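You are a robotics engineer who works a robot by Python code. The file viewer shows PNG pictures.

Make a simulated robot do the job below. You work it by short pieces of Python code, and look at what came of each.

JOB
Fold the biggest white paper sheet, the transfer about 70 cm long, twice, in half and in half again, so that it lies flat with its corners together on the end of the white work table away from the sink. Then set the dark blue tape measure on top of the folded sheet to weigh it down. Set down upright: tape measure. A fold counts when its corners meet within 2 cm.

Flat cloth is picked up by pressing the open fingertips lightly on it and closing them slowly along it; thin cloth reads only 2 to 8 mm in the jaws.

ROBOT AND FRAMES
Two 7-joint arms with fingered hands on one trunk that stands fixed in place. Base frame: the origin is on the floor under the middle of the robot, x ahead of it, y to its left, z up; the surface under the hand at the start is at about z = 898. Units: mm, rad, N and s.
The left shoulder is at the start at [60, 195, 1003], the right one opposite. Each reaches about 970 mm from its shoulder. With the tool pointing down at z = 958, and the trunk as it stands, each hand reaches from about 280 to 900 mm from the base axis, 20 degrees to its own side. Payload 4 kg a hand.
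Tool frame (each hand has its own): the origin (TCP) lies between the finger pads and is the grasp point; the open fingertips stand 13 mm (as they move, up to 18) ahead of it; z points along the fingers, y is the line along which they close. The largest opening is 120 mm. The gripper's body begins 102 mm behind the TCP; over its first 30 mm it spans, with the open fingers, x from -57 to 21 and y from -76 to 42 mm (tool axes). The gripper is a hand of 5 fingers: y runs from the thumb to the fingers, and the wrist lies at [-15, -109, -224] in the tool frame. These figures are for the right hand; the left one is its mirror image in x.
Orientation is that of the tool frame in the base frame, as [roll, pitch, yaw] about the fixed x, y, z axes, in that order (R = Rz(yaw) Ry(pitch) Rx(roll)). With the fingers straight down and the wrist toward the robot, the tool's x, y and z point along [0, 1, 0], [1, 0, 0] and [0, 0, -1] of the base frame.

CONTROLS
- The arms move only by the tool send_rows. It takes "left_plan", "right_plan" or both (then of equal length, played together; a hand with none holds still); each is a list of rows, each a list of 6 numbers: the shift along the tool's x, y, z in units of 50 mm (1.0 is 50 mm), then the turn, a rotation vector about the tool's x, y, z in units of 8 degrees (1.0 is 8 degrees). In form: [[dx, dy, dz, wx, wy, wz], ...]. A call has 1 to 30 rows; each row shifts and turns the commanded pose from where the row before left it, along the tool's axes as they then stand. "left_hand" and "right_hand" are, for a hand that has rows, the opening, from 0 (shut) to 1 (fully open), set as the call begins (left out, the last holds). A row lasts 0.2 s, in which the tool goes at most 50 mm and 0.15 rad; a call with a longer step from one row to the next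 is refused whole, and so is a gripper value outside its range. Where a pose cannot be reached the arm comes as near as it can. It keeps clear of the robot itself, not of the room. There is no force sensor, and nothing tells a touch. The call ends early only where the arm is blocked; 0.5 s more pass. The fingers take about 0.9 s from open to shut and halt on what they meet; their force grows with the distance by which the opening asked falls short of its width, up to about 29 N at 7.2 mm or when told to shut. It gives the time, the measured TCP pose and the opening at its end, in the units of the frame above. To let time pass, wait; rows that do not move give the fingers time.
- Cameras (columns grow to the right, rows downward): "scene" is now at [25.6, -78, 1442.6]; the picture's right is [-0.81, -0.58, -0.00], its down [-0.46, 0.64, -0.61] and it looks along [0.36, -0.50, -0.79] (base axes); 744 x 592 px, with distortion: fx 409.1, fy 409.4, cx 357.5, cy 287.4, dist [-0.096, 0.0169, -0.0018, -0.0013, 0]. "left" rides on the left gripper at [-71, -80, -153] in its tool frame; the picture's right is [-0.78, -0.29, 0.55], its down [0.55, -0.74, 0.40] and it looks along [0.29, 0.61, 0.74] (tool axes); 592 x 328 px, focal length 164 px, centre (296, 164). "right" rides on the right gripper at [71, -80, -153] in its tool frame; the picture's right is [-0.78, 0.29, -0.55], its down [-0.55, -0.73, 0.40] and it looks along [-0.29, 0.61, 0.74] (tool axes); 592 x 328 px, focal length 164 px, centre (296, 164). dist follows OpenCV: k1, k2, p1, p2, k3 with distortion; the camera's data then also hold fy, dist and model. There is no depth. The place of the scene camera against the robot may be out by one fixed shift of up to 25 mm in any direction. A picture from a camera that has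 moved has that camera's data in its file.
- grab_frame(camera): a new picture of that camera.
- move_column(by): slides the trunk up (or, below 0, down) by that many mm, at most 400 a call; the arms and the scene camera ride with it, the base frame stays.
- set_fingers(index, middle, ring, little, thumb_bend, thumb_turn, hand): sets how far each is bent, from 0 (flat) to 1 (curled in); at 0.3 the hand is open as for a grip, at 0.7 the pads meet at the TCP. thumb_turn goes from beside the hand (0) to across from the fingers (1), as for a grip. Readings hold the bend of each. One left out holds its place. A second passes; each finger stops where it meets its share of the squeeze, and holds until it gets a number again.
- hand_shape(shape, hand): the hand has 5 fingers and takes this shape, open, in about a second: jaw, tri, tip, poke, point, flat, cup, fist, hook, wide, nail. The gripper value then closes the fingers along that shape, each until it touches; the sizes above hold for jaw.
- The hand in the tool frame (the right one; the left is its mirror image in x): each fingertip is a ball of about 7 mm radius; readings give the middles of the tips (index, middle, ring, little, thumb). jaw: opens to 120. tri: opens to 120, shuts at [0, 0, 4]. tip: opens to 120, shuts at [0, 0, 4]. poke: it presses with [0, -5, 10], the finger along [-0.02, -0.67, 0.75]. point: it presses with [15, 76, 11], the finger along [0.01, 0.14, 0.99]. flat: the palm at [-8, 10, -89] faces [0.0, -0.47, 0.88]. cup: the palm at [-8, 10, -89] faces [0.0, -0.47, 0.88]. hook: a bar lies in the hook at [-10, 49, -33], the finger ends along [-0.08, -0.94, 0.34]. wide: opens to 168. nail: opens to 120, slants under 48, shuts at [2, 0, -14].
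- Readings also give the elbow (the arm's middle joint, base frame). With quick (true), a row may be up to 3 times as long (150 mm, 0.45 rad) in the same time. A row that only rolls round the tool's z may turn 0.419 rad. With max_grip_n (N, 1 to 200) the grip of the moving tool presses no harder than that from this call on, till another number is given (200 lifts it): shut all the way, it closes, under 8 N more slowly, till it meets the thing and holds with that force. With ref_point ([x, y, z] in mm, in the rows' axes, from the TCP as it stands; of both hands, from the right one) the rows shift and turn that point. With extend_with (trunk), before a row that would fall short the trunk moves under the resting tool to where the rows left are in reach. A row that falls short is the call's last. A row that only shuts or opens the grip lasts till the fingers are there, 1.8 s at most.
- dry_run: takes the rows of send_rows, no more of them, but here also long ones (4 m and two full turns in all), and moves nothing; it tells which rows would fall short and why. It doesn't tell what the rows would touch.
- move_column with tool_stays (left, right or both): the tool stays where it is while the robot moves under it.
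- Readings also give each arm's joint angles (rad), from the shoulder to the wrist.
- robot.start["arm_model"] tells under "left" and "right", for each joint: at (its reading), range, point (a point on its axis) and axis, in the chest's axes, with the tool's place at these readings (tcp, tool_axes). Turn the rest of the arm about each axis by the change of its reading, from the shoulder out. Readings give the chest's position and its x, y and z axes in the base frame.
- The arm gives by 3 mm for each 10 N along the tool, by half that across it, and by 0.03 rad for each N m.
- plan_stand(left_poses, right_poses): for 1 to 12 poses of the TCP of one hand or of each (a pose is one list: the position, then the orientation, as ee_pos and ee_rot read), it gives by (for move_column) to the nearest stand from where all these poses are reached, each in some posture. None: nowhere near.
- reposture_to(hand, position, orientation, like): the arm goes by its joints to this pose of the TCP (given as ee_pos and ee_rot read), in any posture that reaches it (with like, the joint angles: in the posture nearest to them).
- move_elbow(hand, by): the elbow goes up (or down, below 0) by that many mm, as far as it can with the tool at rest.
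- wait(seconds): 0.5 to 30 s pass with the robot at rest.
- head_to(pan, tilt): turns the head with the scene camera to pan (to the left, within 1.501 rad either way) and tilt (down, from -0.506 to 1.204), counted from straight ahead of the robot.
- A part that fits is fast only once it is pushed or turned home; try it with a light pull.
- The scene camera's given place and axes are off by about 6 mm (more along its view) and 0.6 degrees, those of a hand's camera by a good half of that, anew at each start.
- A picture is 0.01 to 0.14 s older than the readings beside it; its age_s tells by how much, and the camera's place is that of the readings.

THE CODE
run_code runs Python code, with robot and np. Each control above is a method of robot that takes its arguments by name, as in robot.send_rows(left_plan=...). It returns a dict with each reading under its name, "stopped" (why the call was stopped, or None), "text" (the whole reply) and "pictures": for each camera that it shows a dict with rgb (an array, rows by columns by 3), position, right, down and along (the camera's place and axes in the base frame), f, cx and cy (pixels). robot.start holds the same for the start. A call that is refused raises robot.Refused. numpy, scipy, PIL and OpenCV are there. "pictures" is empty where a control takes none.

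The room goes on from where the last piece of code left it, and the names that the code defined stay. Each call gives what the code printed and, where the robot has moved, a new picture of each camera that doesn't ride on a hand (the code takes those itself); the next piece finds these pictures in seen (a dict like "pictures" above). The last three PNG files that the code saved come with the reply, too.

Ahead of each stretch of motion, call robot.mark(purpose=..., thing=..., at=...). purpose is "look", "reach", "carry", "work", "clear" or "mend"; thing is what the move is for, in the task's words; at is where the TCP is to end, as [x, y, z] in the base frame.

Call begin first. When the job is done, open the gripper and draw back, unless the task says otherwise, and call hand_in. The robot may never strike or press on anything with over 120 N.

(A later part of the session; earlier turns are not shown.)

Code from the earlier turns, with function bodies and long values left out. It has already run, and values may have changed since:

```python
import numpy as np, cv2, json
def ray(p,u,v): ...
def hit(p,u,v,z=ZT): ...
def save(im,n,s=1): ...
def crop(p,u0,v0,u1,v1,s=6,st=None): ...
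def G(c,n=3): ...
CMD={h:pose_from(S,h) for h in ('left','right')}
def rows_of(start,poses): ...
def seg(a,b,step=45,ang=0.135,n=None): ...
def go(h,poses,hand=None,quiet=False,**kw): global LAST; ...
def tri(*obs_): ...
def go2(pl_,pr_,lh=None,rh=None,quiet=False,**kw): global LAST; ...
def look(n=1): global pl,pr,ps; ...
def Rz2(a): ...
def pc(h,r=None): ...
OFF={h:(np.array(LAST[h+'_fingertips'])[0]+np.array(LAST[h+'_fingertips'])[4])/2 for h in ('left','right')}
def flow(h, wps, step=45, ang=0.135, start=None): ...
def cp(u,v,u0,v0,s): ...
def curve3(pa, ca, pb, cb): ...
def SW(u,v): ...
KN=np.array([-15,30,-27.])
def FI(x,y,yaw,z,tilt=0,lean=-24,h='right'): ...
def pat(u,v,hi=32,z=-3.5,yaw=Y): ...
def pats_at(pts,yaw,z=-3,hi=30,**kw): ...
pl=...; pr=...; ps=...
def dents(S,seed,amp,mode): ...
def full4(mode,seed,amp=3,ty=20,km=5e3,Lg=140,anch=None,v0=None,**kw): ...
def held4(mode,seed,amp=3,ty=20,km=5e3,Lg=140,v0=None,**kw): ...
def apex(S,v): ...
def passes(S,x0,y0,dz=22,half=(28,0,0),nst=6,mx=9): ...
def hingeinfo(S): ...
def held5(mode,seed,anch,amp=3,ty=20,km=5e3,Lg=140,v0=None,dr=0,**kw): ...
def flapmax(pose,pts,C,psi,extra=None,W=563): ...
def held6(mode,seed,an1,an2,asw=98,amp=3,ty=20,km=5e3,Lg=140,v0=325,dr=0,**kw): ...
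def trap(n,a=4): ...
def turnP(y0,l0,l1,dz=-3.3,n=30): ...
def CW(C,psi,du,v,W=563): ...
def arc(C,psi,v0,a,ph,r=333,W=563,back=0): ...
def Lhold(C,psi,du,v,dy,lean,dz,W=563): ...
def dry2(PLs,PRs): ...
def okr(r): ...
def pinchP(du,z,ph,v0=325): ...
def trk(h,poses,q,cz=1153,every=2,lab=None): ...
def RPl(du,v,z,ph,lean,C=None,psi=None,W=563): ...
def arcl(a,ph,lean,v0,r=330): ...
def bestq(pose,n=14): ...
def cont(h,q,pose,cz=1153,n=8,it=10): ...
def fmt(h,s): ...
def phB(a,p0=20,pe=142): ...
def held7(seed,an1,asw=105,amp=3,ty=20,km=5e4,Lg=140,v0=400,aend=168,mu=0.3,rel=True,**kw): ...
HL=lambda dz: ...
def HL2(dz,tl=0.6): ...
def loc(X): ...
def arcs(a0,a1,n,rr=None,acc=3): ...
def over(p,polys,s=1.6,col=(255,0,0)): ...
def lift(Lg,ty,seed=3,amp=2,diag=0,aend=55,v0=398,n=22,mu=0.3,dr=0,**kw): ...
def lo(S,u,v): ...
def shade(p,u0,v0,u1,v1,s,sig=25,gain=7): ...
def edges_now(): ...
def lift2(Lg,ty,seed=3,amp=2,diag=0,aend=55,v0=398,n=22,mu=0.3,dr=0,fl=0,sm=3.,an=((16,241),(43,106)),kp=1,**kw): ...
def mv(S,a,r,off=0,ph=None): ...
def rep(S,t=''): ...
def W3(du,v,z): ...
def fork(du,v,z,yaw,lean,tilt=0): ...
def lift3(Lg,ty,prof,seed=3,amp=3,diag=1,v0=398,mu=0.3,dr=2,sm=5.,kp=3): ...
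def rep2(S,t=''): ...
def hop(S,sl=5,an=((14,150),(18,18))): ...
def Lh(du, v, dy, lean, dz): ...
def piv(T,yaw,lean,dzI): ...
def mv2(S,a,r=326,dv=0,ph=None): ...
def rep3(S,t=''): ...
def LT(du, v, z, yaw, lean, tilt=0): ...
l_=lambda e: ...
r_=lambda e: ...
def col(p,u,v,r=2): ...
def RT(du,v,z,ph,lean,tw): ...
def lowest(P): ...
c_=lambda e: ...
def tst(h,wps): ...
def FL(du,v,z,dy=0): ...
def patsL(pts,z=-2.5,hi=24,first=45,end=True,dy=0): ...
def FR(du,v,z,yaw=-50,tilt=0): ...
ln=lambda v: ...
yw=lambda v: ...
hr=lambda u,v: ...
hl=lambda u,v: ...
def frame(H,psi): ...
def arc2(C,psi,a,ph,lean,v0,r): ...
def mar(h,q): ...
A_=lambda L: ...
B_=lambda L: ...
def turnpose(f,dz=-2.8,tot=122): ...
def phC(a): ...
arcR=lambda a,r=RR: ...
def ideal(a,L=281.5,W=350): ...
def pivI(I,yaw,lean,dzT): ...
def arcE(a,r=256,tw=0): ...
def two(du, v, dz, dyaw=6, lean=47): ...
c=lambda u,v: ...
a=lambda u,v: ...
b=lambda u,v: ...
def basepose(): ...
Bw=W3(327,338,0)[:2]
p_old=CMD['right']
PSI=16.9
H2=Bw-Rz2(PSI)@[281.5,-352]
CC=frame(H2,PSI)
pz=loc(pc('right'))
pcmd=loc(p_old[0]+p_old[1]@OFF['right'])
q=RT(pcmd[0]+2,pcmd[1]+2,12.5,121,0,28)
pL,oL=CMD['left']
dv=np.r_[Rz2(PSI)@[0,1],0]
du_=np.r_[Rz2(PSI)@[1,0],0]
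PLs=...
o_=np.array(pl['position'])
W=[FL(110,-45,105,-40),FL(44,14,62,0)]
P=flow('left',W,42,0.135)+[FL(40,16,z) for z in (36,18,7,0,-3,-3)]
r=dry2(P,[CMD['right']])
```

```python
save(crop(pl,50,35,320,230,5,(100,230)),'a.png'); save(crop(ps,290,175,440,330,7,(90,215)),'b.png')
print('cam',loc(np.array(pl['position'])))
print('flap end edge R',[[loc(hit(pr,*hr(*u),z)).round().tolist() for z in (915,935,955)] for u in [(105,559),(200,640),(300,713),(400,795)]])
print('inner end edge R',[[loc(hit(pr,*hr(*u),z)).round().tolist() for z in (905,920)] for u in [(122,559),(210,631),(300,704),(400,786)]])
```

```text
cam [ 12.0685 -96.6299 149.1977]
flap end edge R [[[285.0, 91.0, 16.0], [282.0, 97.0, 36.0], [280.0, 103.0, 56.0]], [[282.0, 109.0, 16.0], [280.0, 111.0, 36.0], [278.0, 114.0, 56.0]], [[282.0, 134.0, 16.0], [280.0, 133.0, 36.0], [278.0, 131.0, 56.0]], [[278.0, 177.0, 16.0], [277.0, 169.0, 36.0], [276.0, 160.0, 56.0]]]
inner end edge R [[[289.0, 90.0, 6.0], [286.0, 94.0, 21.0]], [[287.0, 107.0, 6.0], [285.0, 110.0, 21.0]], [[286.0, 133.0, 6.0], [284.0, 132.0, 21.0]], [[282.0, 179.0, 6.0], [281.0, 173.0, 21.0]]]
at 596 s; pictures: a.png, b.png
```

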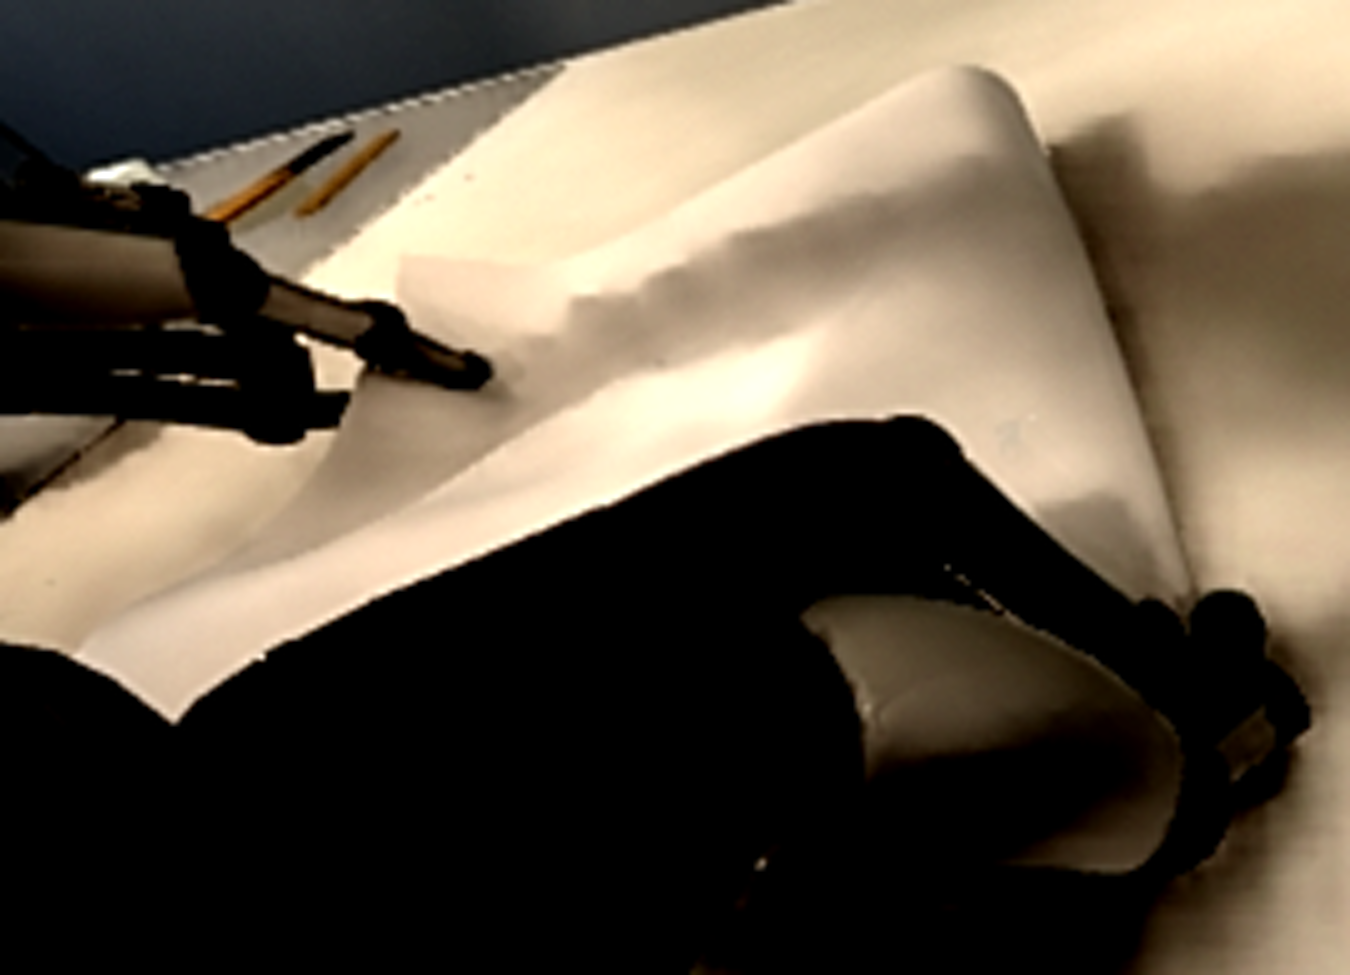

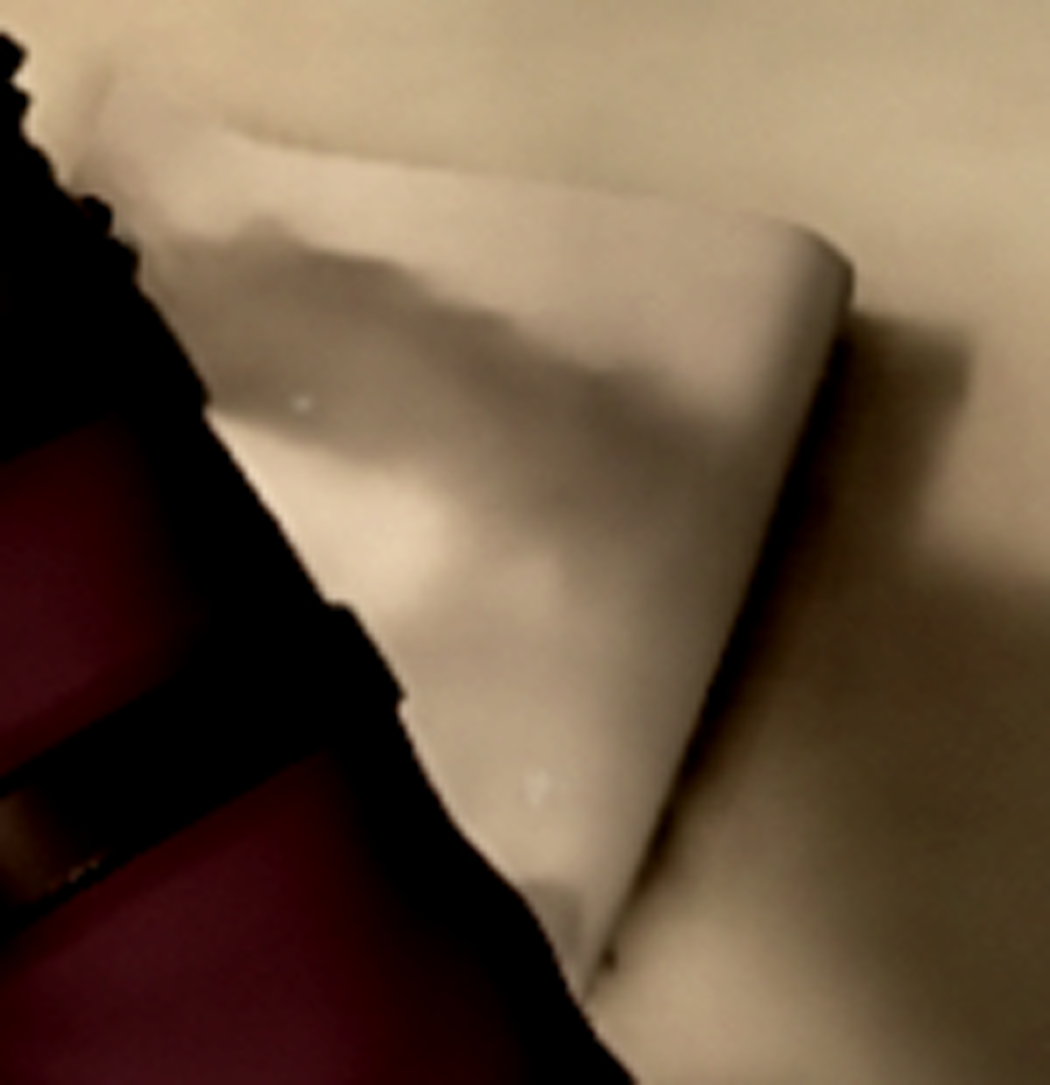

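```python
a=lambda u,v:(pl,cp(u,v,50,35,5)); b=lambda u,v:(ps,cp(u,v,290,175,7))
X,e=tri(a(401,257),b(118,68)); print('C',loc(X).round(1),e)
Lf=[a(*u)[1] for u in [(401,257),(480,264),(545,266),(640,232),(750,168),(850,115),(930,74),(965,65),(1000,78),(1025,115),(1040,148)]]
Sf=[b(*u)[1] for u in [(118,68),(180,105),(240,135),(400,162),(600,190),(750,213),(810,232),(845,258),(853,285),(848,320)]]
print([loc(X[:3]).round().tolist()+[round(X[3],1)] for X in curve3(pl,Lf,ps,Sf)])
print('hinge L',[[loc(hit(pl,*a(*u)[1],z)).round().tolist() for z in zz] for u,zz in [((1192,590),(903,)),((1160,480),(905,910)),((1110,320),(910,918)),((1060,185),(915,925))]])
print('hinge S',[[loc(hit(ps,*b(*u)[1],z)).round().tolist() for z in zz] for u,zz in [((585,990),(903,)),((680,775),(905,910)),((765,560),(910,918)),((848,320),(915,925))]])
```

```text
C [271.8 333.9  39.8] [[0.6, -0.5], [-0.6, 0.1]]
[[273.0, 333.0, 40.0, np.float64(1.2)], [253.0, 339.0, 27.0, np.float64(0.0)], [232.0, 341.0, 17.0, np.float64(0.0)], [189.0, 344.0, 17.0, np.float64(0.1)], [129.0, 338.0, 28.0, np.float64(0.2)], [79.0, 338.0, 34.0, np.float64(0.0)], [40.0, 336.0, 39.0, np.float64(0.1)], [24.0, 335.0, 39.0, np.float64(0.1)], [12.0, 339.0, 29.0, np.float64(0.1)], [7.0, 350.0, 9.0, np.float64(0.0)], [6.0, 349.0, -5.0, np.float64(0.0)]]
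hinge L [[[11.0, 36.0, 4.0]], [[9.0, 76.0, 6.0], [9.0, 70.0, 11.0]], [[6.0, 151.0, 11.0], [6.0, 137.0, 19.0]], [[5.0, 247.0, 16.0], [5.0, 221.0, 26.0]]]
hinge S [[[8.0, 45.0, 4.0]], [[3.0, 126.0, 6.0], [3.0, 122.0, 11.0]], [[1.0, 213.0, 11.0], [-0.0, 206.0, 19.0]], [[2.0, 322.0, 16.0], [1.0, 311.0, 26.0]]]
at 596 s; pictures: none, as the robot has not moved
```

```python
def patsL(pts,z=-3,first=None,end=True,dy=0,hold=2):
    P=[]; cur=CMD['left']
    c0=loc(cur[0]+cur[1]@(KN*[-1,1,1]))
    if c0[2]<5: P=[(cur[0]+[0,0,12],cur[1])]; cur=P[-1]
    for i,(du,v,h_) in enumerate(pts):
        P+=flow('left',[FL(du,v,h_,dy)],45,0.135,start=cur)
        P+=[FL(du,v,zz,dy) for zz in ([h_*0.5] if h_>30 else [])+[6]+[z]*hold]
        if i<len(pts)-1 or end: P+=[FL(du,v,14,dy)]
        cur=P[-1]
    return P
P=patsL([(26,55,22),(24,95,28),(23,135,34),(22,175,40),(22,215,44)],end=False,hold=3); print(len(P))
r=dry2(P[:30],[CMD['right']]); r2=dry2([P[1],P[-1]],[CMD['right']])
```

```text
35
left hand would fall short: row 22, 23, 24, 29, 30 (row 22: joint 7 at its end (1 is at the shoulder); short by 7.0 mm and 0.0 rad; another posture of the arm reaches the last pose; with extend_with the robot looks for a place from which the rows are in reach)
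left hand would fall short: row 2 (row 2: joint 2, 7 at its end (1 is at the shoulder); short by 52.0 mm and 0.0 rad; another posture of the arm reaches the last pose; with extend_with the robot looks for a place from which the rows are in reach)
at 596 s; pictures: scene
```

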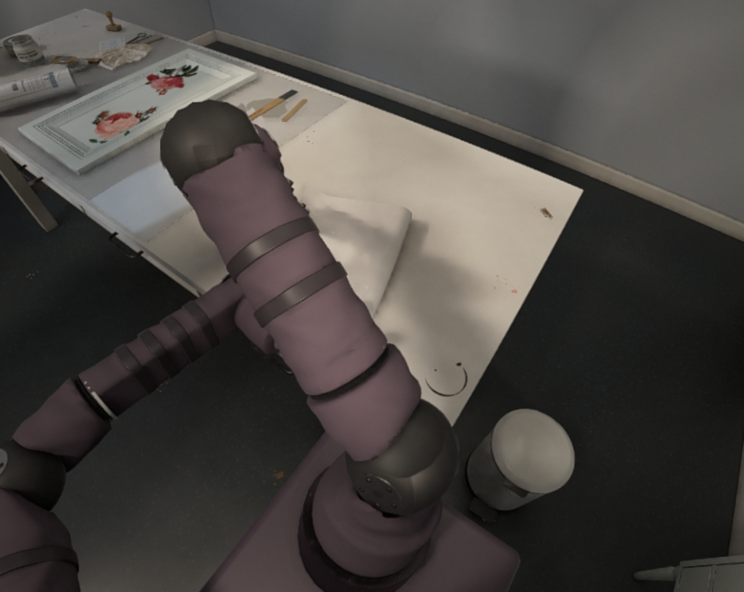

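```python
for dy in (-45,-30,-15,15,30):
    out=[]
    for v in (135,175,215):
        W=[(CMD['left'][0]+[0,0,20],CMD['left'][1]),FL(24,90,30,dy),FL(22,v,45,dy),FL(22,v,-3,dy)]
        t=robot.dry_run(left_plan=rows_of(CMD['left'],W))['text']; out.append('ok' if 'every row' in t else t[t.find('('):][:70])
    print(dy,out)
```

```text
-45 ['ok', 'ok', 'ok']
-30 ['ok', 'ok', 'ok']
-15 ['ok', 'ok', 'ok']
15 ['(row 2: joint 7 at its end (1 is at the shoulder); short by 22.0 mm an', '(row 2: joint 7 at its end (1 is at the shoulder); short by 22.0 mm an', '(row 2: joint 7 at its end (1 is at the shoulder); short by 22.0 mm an']
30 ['(row 2: joint 7 at its end (1 is at the shoulder); short by 41.0 mm an', '(row 2: joint 7 at its end (1 is at the shoulder); short by 41.0 mm an', '(row 2: joint 7 at its end (1 is at the shoulder); short by 41.0 mm an']
at 596 s; pictures: scene
```

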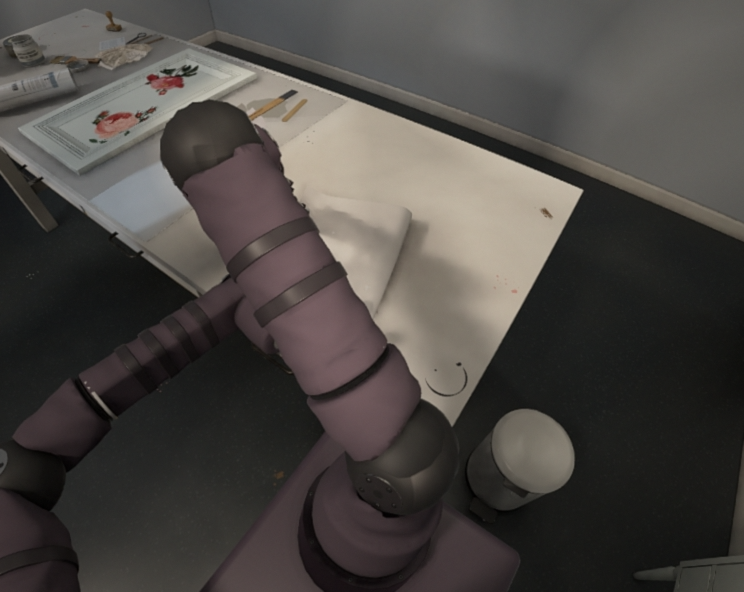

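```python
for dy in (-60,-75,-88):
    out=[]
    for v in (75,140,205,260):
        W=[(CMD['left'][0]+[0,0,20],CMD['left'][1]),FL(24,60,30,dy),FL(16,v,45,dy),FL(16,v,-3,dy)]
        t=robot.dry_run(left_plan=rows_of(CMD['left'],W))['text']; out.append('ok' if 'every row' in t else t[t.find('('):][:70])
    print(dy,out)
```

```text
-60 ['ok', 'ok', '(row 3: the arm would meet the other arm; short by 15.0 mm and 0.0 rad', '(row 3: the arm would meet the other arm; short by 69.0 mm and 0.0 rad']
-75 ['ok', 'ok', '(row 3: the arm would meet the other arm; short by 58.0 mm and 0.0 rad', '(row 3: the arm would meet the other arm; short by 110.0 mm and 0.0 ra']
-88 ['ok', '(row 3: the arm would meet the other arm; short by 10.0 mm and 0.0 rad', '(row 3: the arm would meet the other arm; short by 83.0 mm and 0.0 rad', '(row 3: the arm would meet the other arm; short by 130.0 mm and 0.0 ra']
at 596 s; pictures: scene
```

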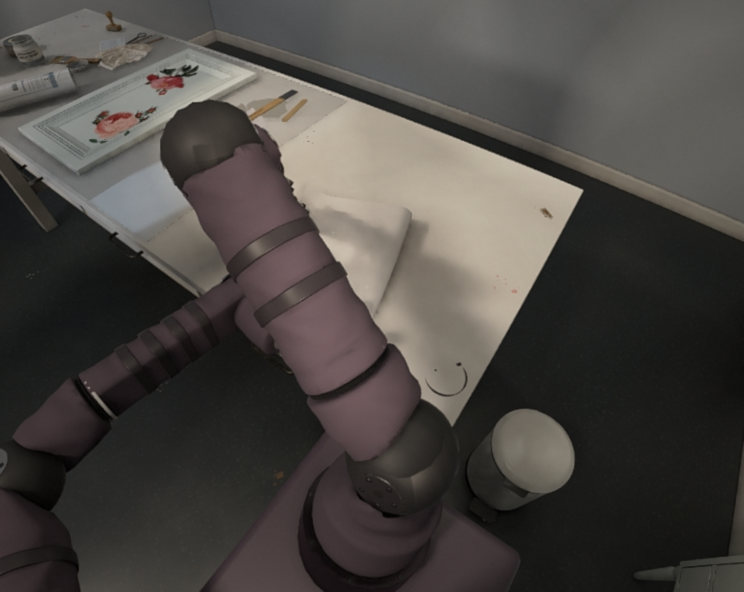

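```python
P=patsL([(21,52,26),(20,92,28),(19,132,34),(18,172,40),(18,212,44)],end=False,hold=3,dy=-45); print(len(P))
r=dry2(P[:30],[CMD['right']])
if okr(r):
    go('left',P); look(4); save(crop(ps,290,175,440,330,7,(90,215)),'b.png')
```

```text
40
every row is in reach
left t 604.2 pos [284.2, -621.8, 881.7] cmd [ 280.5 -620.9  877.4] rot err [-0.47  0.34 -0.08] w 0.0 stopped None
  bend [1.0, 1.0, 1.0, 1.0, 0.97, 0.84] q [-0.99, 1.923, 1.36, 0.414, 1.141, -0.857, -1.874] elbow [209.4, -126.9, 1128.1] chest z 1149.0
  tips [[(287.9), (-596.4), (946.3)], [(291.5), (-584.6), (941.2)], [(296.3), (-569.2), (940.1)], [(302.9), (-558.7), (939.6)], [(305.9), (-647.3), (910.9)]]
at 604 s; pictures: scene, h.png, b.png
```

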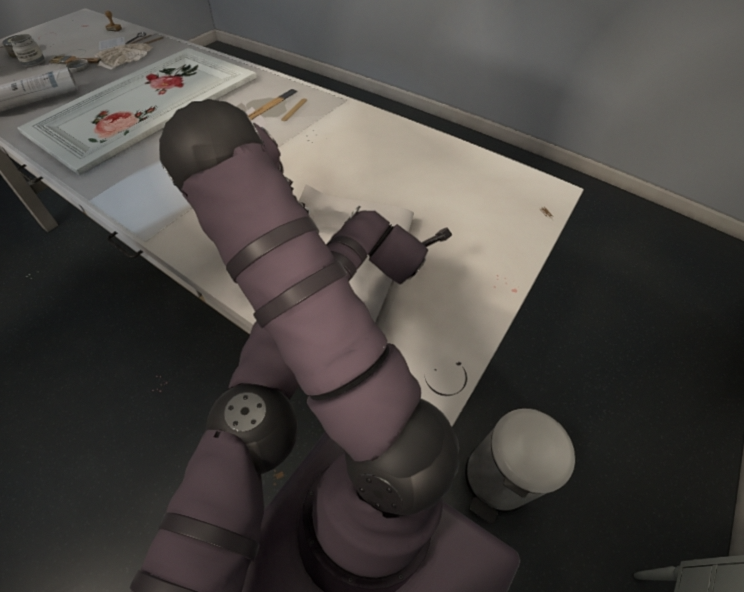

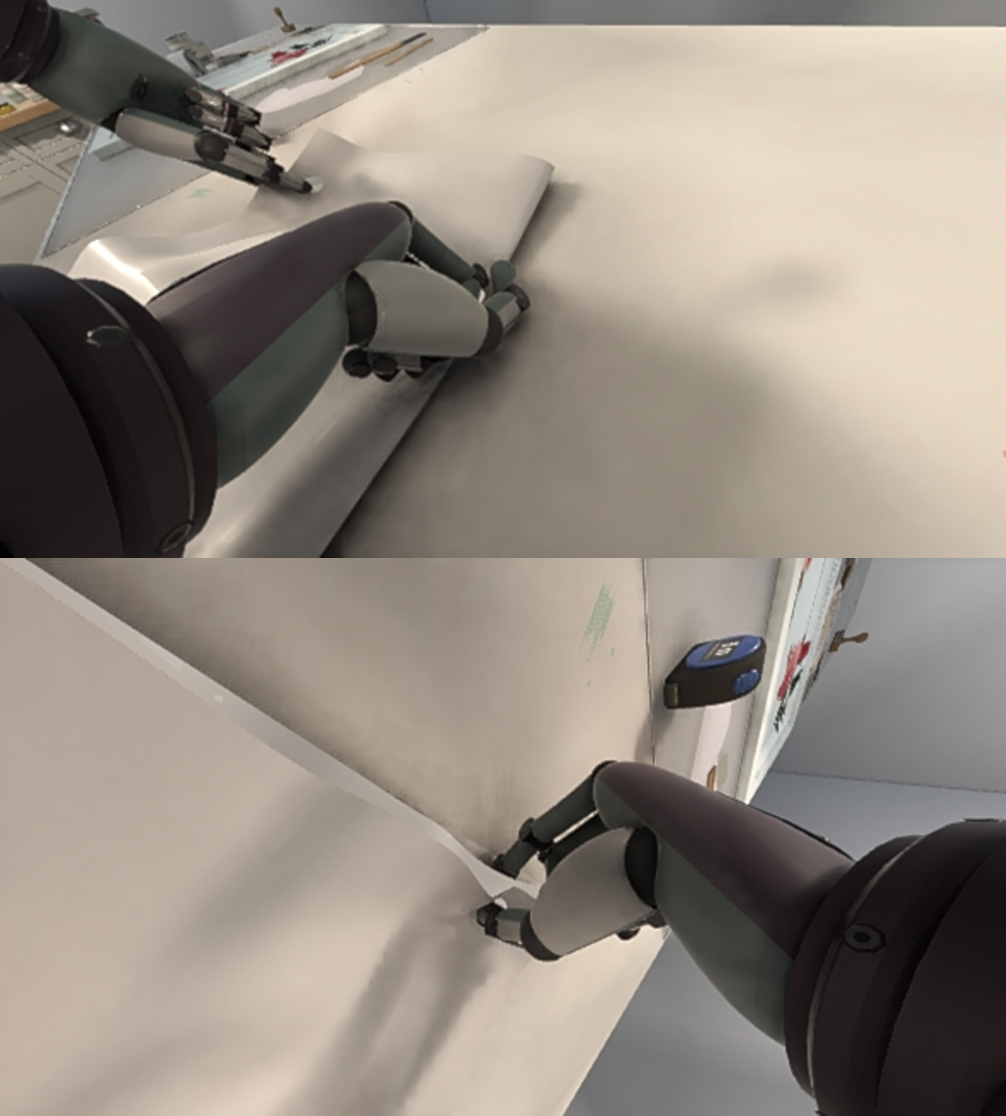

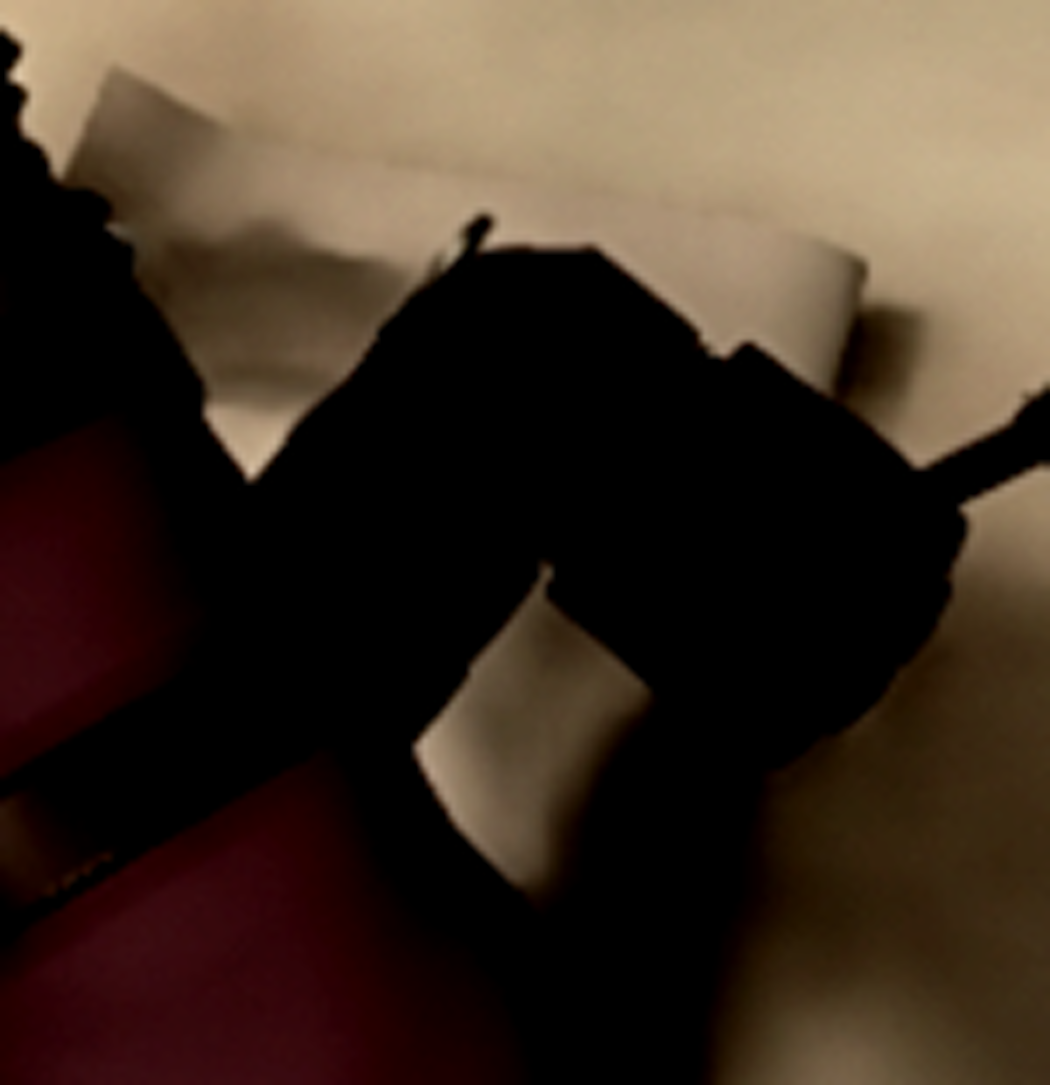

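```python
p0,o0=CMD['right']; ux=np.r_[Rz2(PSI)@[1,0],0]; uy=np.r_[Rz2(PSI)@[0,1],0]
P1=[(p0+[0,0,5.5]+ux*2-uy*2,o0)]; b0=P1[0][0]
P2=[(b0+[0,0,1.5],o0),(b0+[0,0,2.5]+ux*4,o0),(b0+[0,0,4]+ux*16,o0),(b0+[0,0,6]+ux*32,o0),(b0+[0,0,12]+ux*50,o0),(b0+[0,0,32]+ux*60,o0),(b0+[0,0,66]+ux*58,o0)]
r=dry2([CMD['left']],P1+P2)
if okr(r):
    robot.mark(purpose='clear',thing='paper sheet (let go of the second fold)',at=P2[-1][0].round().tolist())
    go('right',P1,quiet=True); go('right',P2,hand=0.13,max_grip_n=200); look(4)
```

```text
every row is in reach
right t 607.3 pos [623.1, -581.9, 985.3] cmd [ 620.9 -581.   985.8] rot err [ 0.25  0.21 -0.1 ] w 15.3 stopped None
  bend [0.65, 0.93, 0.95, 0.96, 0.65, 1.0] q [-0.077, 0.866, -0.719, 1.265, -0.201, 0.634, -0.499] elbow [350.4, -268.5, 1343.9] chest z 1152.6
  tips [[(634.5), (-583.9), (974.3)], [(639.9), (-560.0), (1035.5)], [(644.5), (-568.8), (1051.4)], [(650.2), (-574.9), (1063.4)], [(607.5), (-583.1), (990.1)]]
at 608 s; pictures: scene, h.png
```

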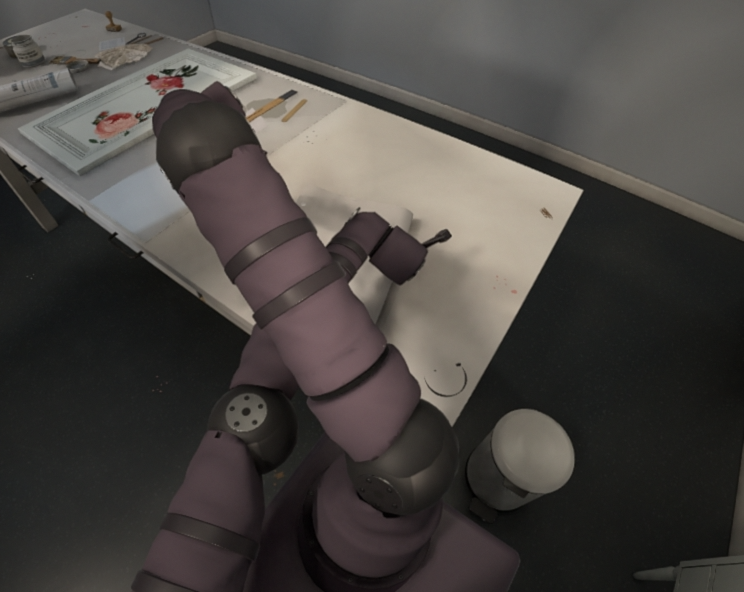

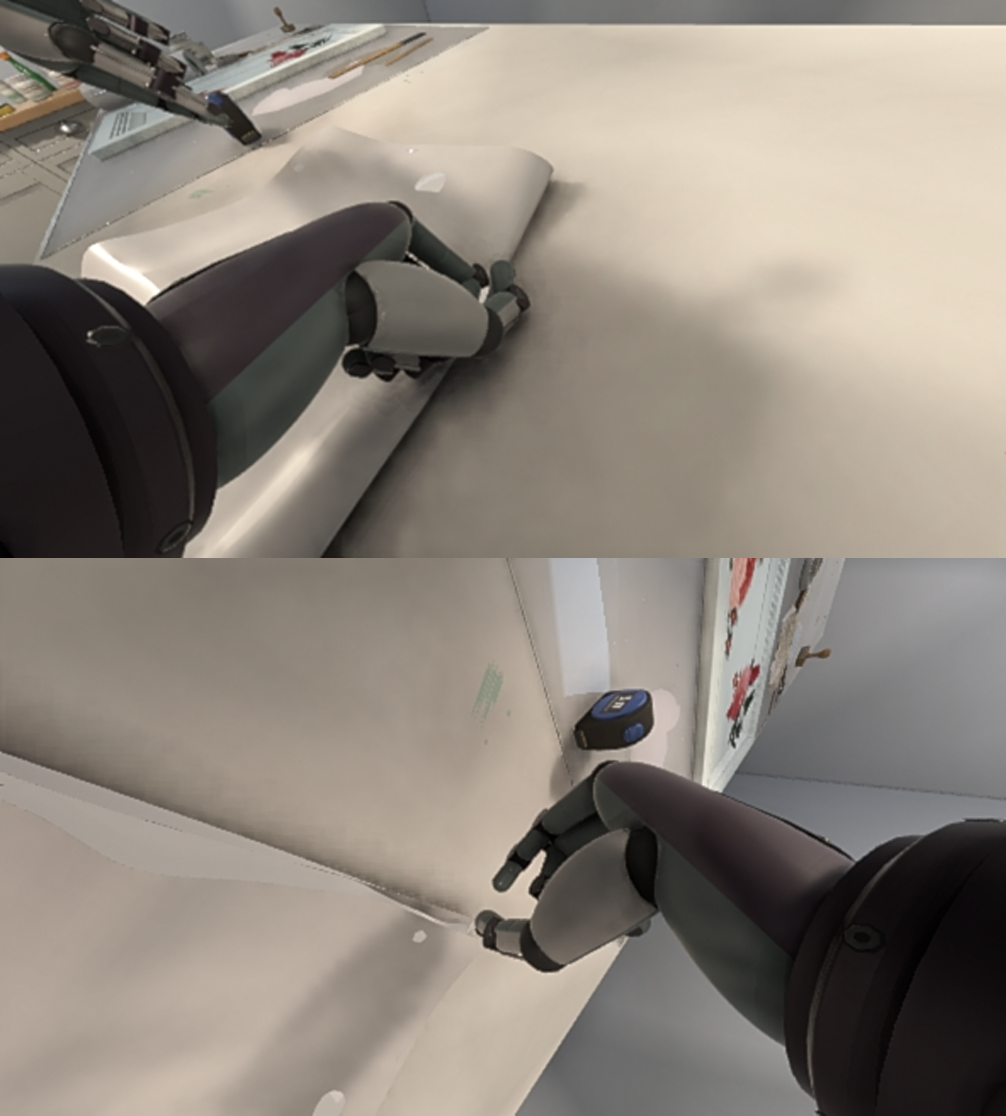

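```python
look(8); save(crop(pr,190,170,330,300,9,(130,225)),'c.png'); save(crop(pl,130,55,340,150,7,(120,225)),'a.png'); print(loc(np.array(pr['position'])),loc(np.array(pl['position'])))
```

```text
[330.912  127.7273 206.424 ] [-80.9184 156.3655 149.1976]
at 608 s; pictures: h.png, c.png, a.png
```

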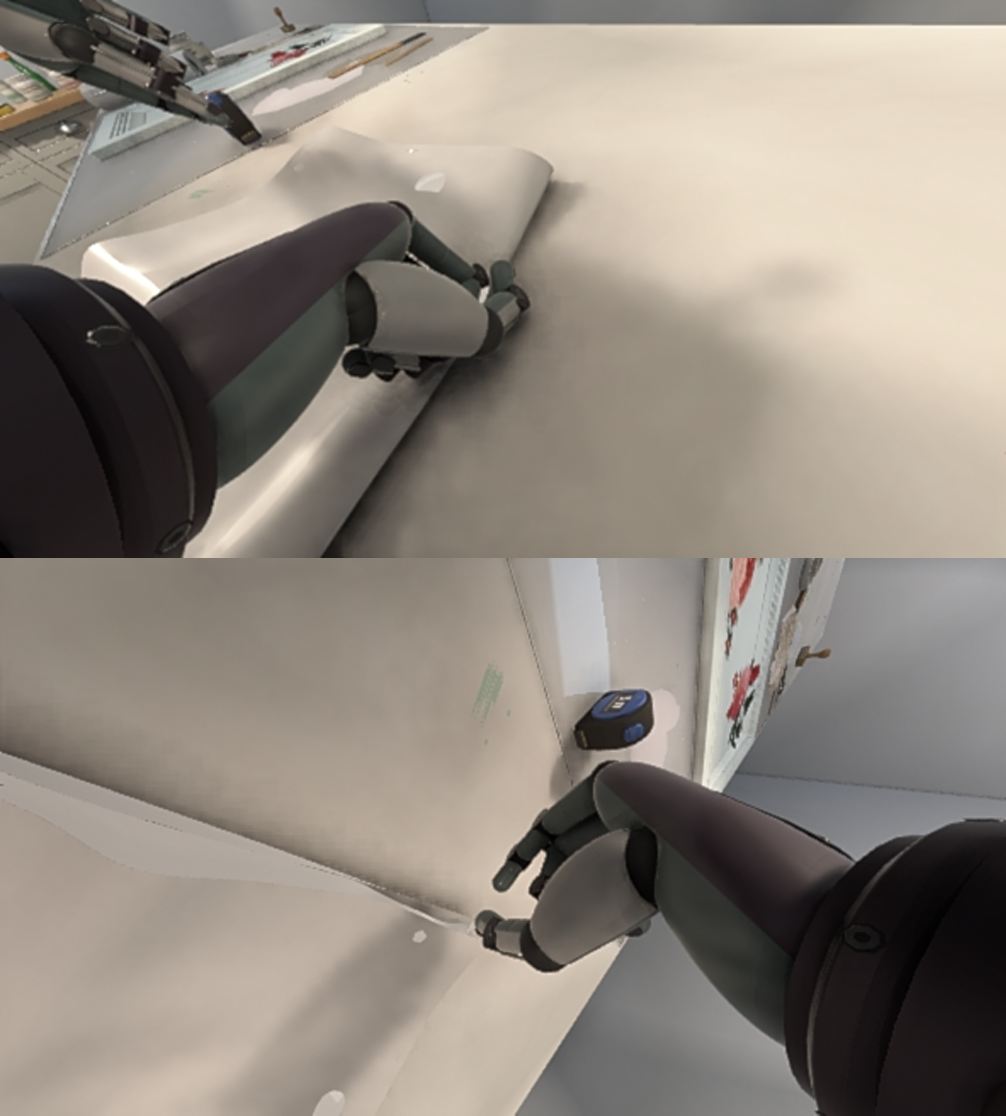

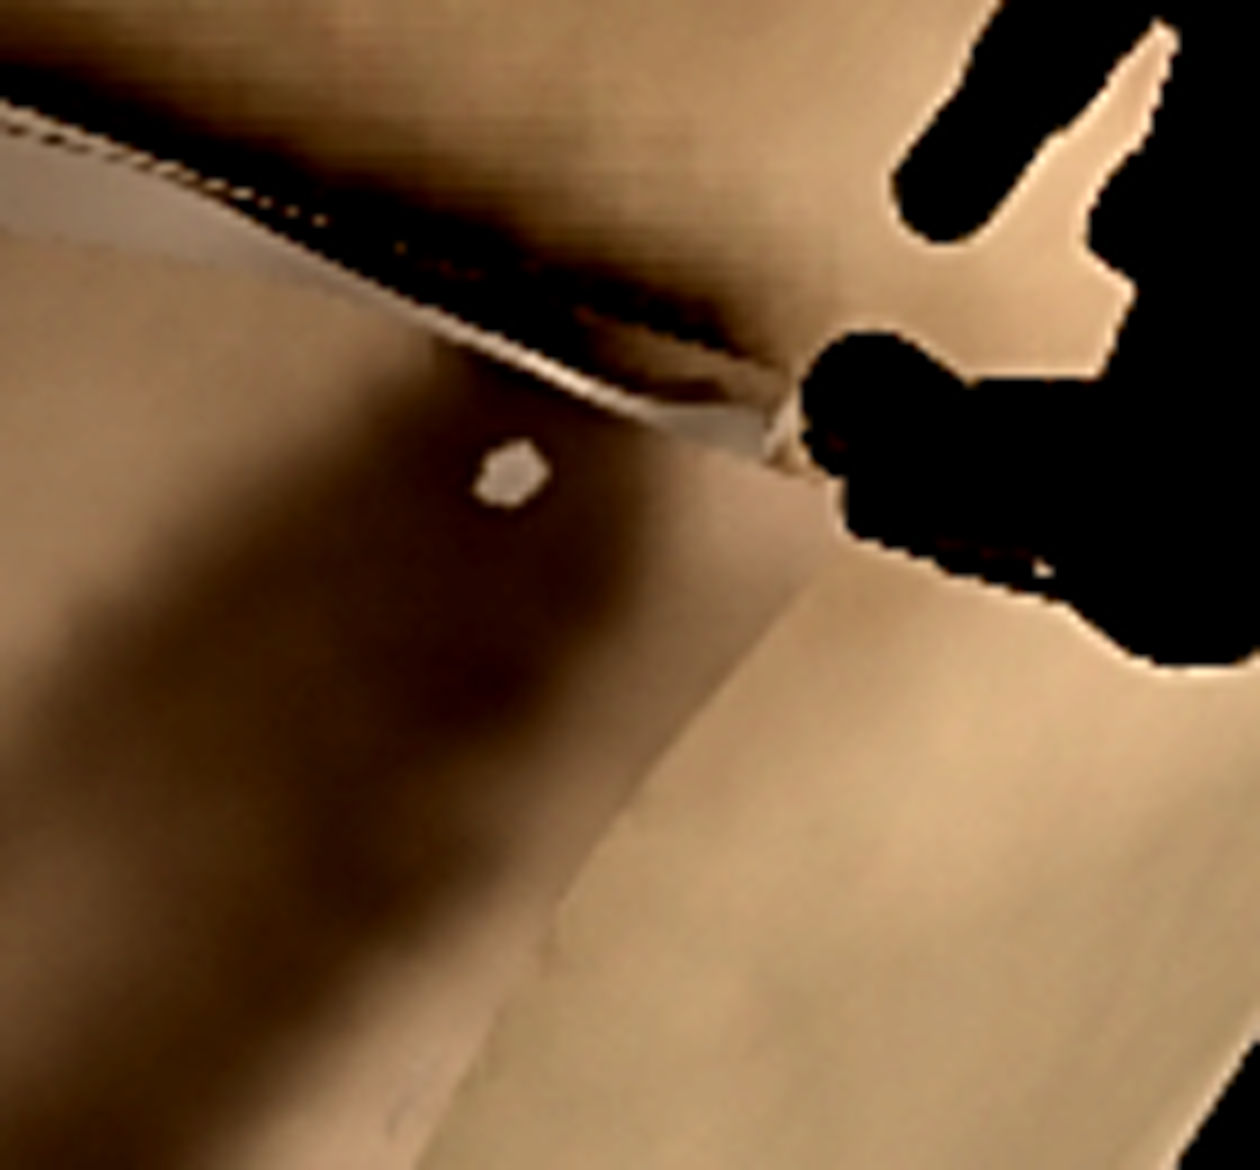

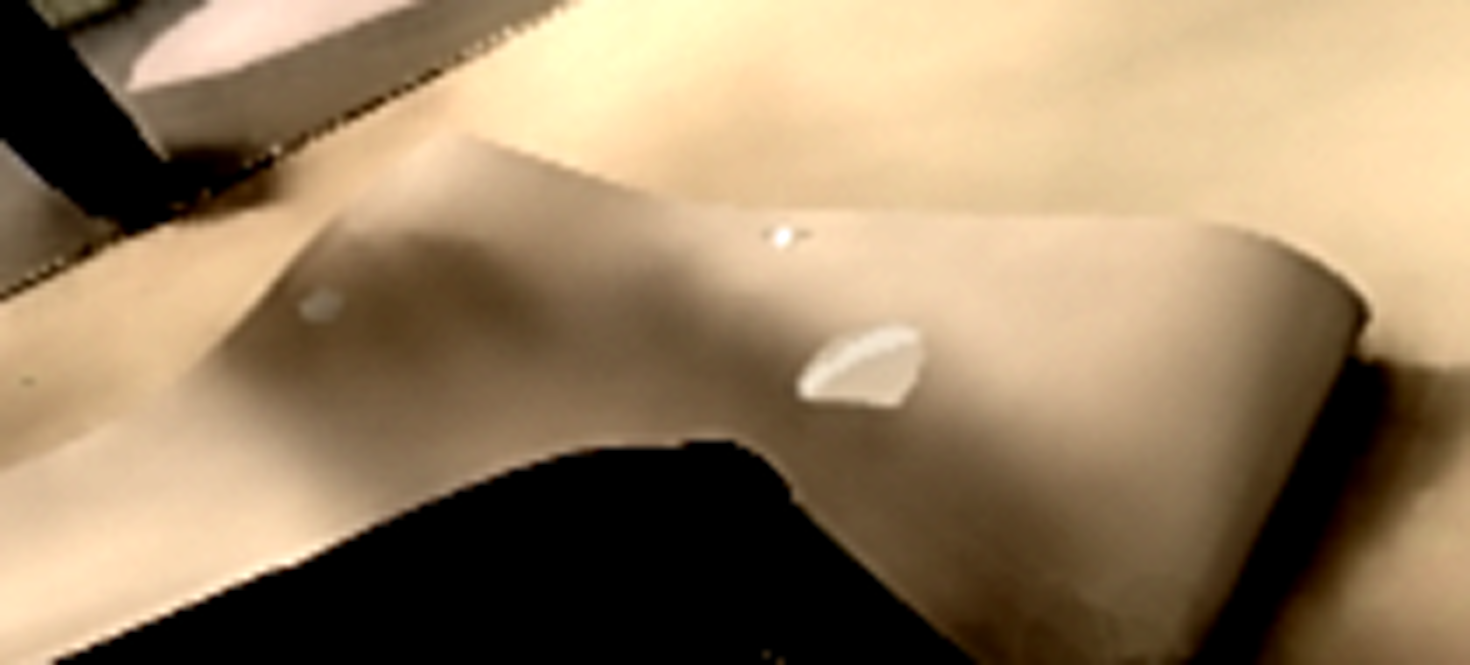

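```python
pL,oL=CMD['left']; pR,oR=CMD['right']
PLs=[(pL+[0,0,10],oL),(pL+[0,2,36],oL)]; PLs+=flow('left',[FL(40,130,85,-35),FL(105,14,95,-5)],42,0.13,start=PLs[-1])
W=[(pR+[0,0,25],oR),FI(*CW(CC,PSI,250,310),-15,135,lean=5),FR(60,300,85,-75)]
P=flow('right',W,42,0.135); PRs=[CMD['right']]*4+P
print(len(PLs),len(PRs),[round(lowest(q)) for q in P])
r=dry2(PLs+[PLs[-1]]*(len(PRs)-len(PLs))+[FL(105,12,-3,-5),FL(255,15,-3,-5)],PRs+[FR(18,255,-3,-75),FR(18,335,-3,-75)])
if okr(r):
    robot.mark(purpose='work',thing='paper sheet (press the folds flat)',at=FR(18,255,-3,-75)[0].round().tolist())
    go2(PLs,PRs); LAST=robot.hand_shape(shape='fist',hand='right'); look(4)
```

```text
9 19 [98, 98, 97, 96, 96, 95, 91, 87, 82, 78, 73, 69, 64, 60, 55]
left hand would fall short: row 21 (row 21: joint 7 at its end (1 is at the shoulder); short by 37.0 mm and 0.0 rad; another posture of the arm reaches the last pose; with extend_with the robot looks for a place from which the rows are in reach)
at 608 s; pictures: scene
```

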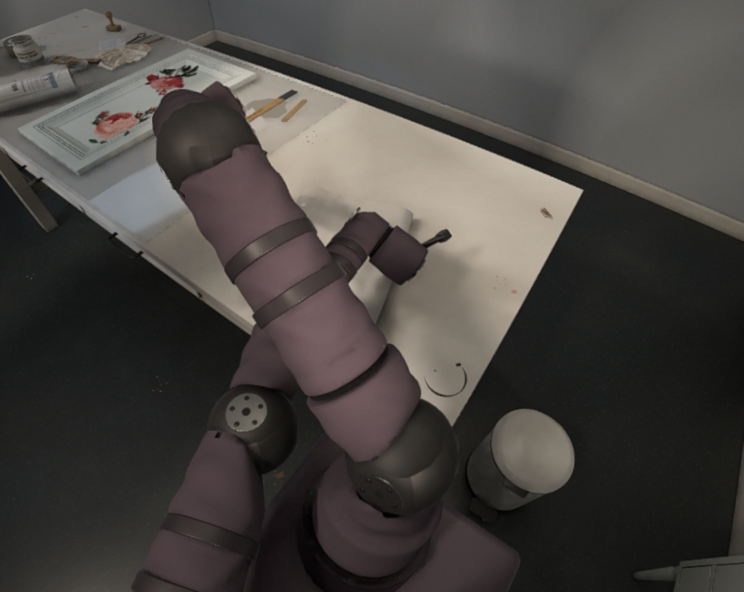

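```python
r=dry2(PLs,PRs)
if okr(r):
    robot.mark(purpose='work',thing='paper sheet (press the folds flat)',at=FR(18,255,-3,-75)[0].round().tolist())
    go2(PLs,PRs); LAST=robot.hand_shape(shape='fist',hand='right'); look(4)
    save(crop(ps,225,170,440,370,6,(80,215)),'b.png')
```

```text
every row is in reach
left t 612.0 pos [311.3, -378.1, 975.5] cmd [ 310.2 -379.9  975.4] rot err [-0.05  0.11 -0.04] w 0.0 stopped None
  bend [1.0, 1.0, 1.0, 1.0, 0.97, 0.84] q [-0.096, 1.662, 1.328, 1.491, 1.571, -0.92, -2.601] elbow [405.1, 116.6, 1137.9] chest z 1151.1
  tips [[(330.9), (-361.4), (1040.0)], [(341.2), (-354.1), (1035.7)], [(354.7), (-347.0), (1034.3)], [(366.7), (-342.2), (1033.2)], [(311.6), (-411.7), (1004.6)]]
right t 612.0 pos [401.9, -651.1, 965.5] cmd [ 400.5 -649.9  965.4] rot err [ 0.09 -0.05  0.25] w 15.3 stopped None
  bend [0.65, 0.93, 0.95, 0.96, 0.65, 1.0] q [0.681, 0.223, -0.276, 1.902, 0.925, -0.005, -0.492] elbow [142.8, -382.5, 1438.8] chest z 1151.1
  tips [[(408.4), (-665.1), (961.2)], [(370.3), (-651.4), (1013.3)], [(351.8), (-653.1), (1015.2)], [(337.8), (-656.5), (1017.8)], [(399.3), (-635.1), (963.0)]]
at 614 s; pictures: scene, h.png, b.png
```

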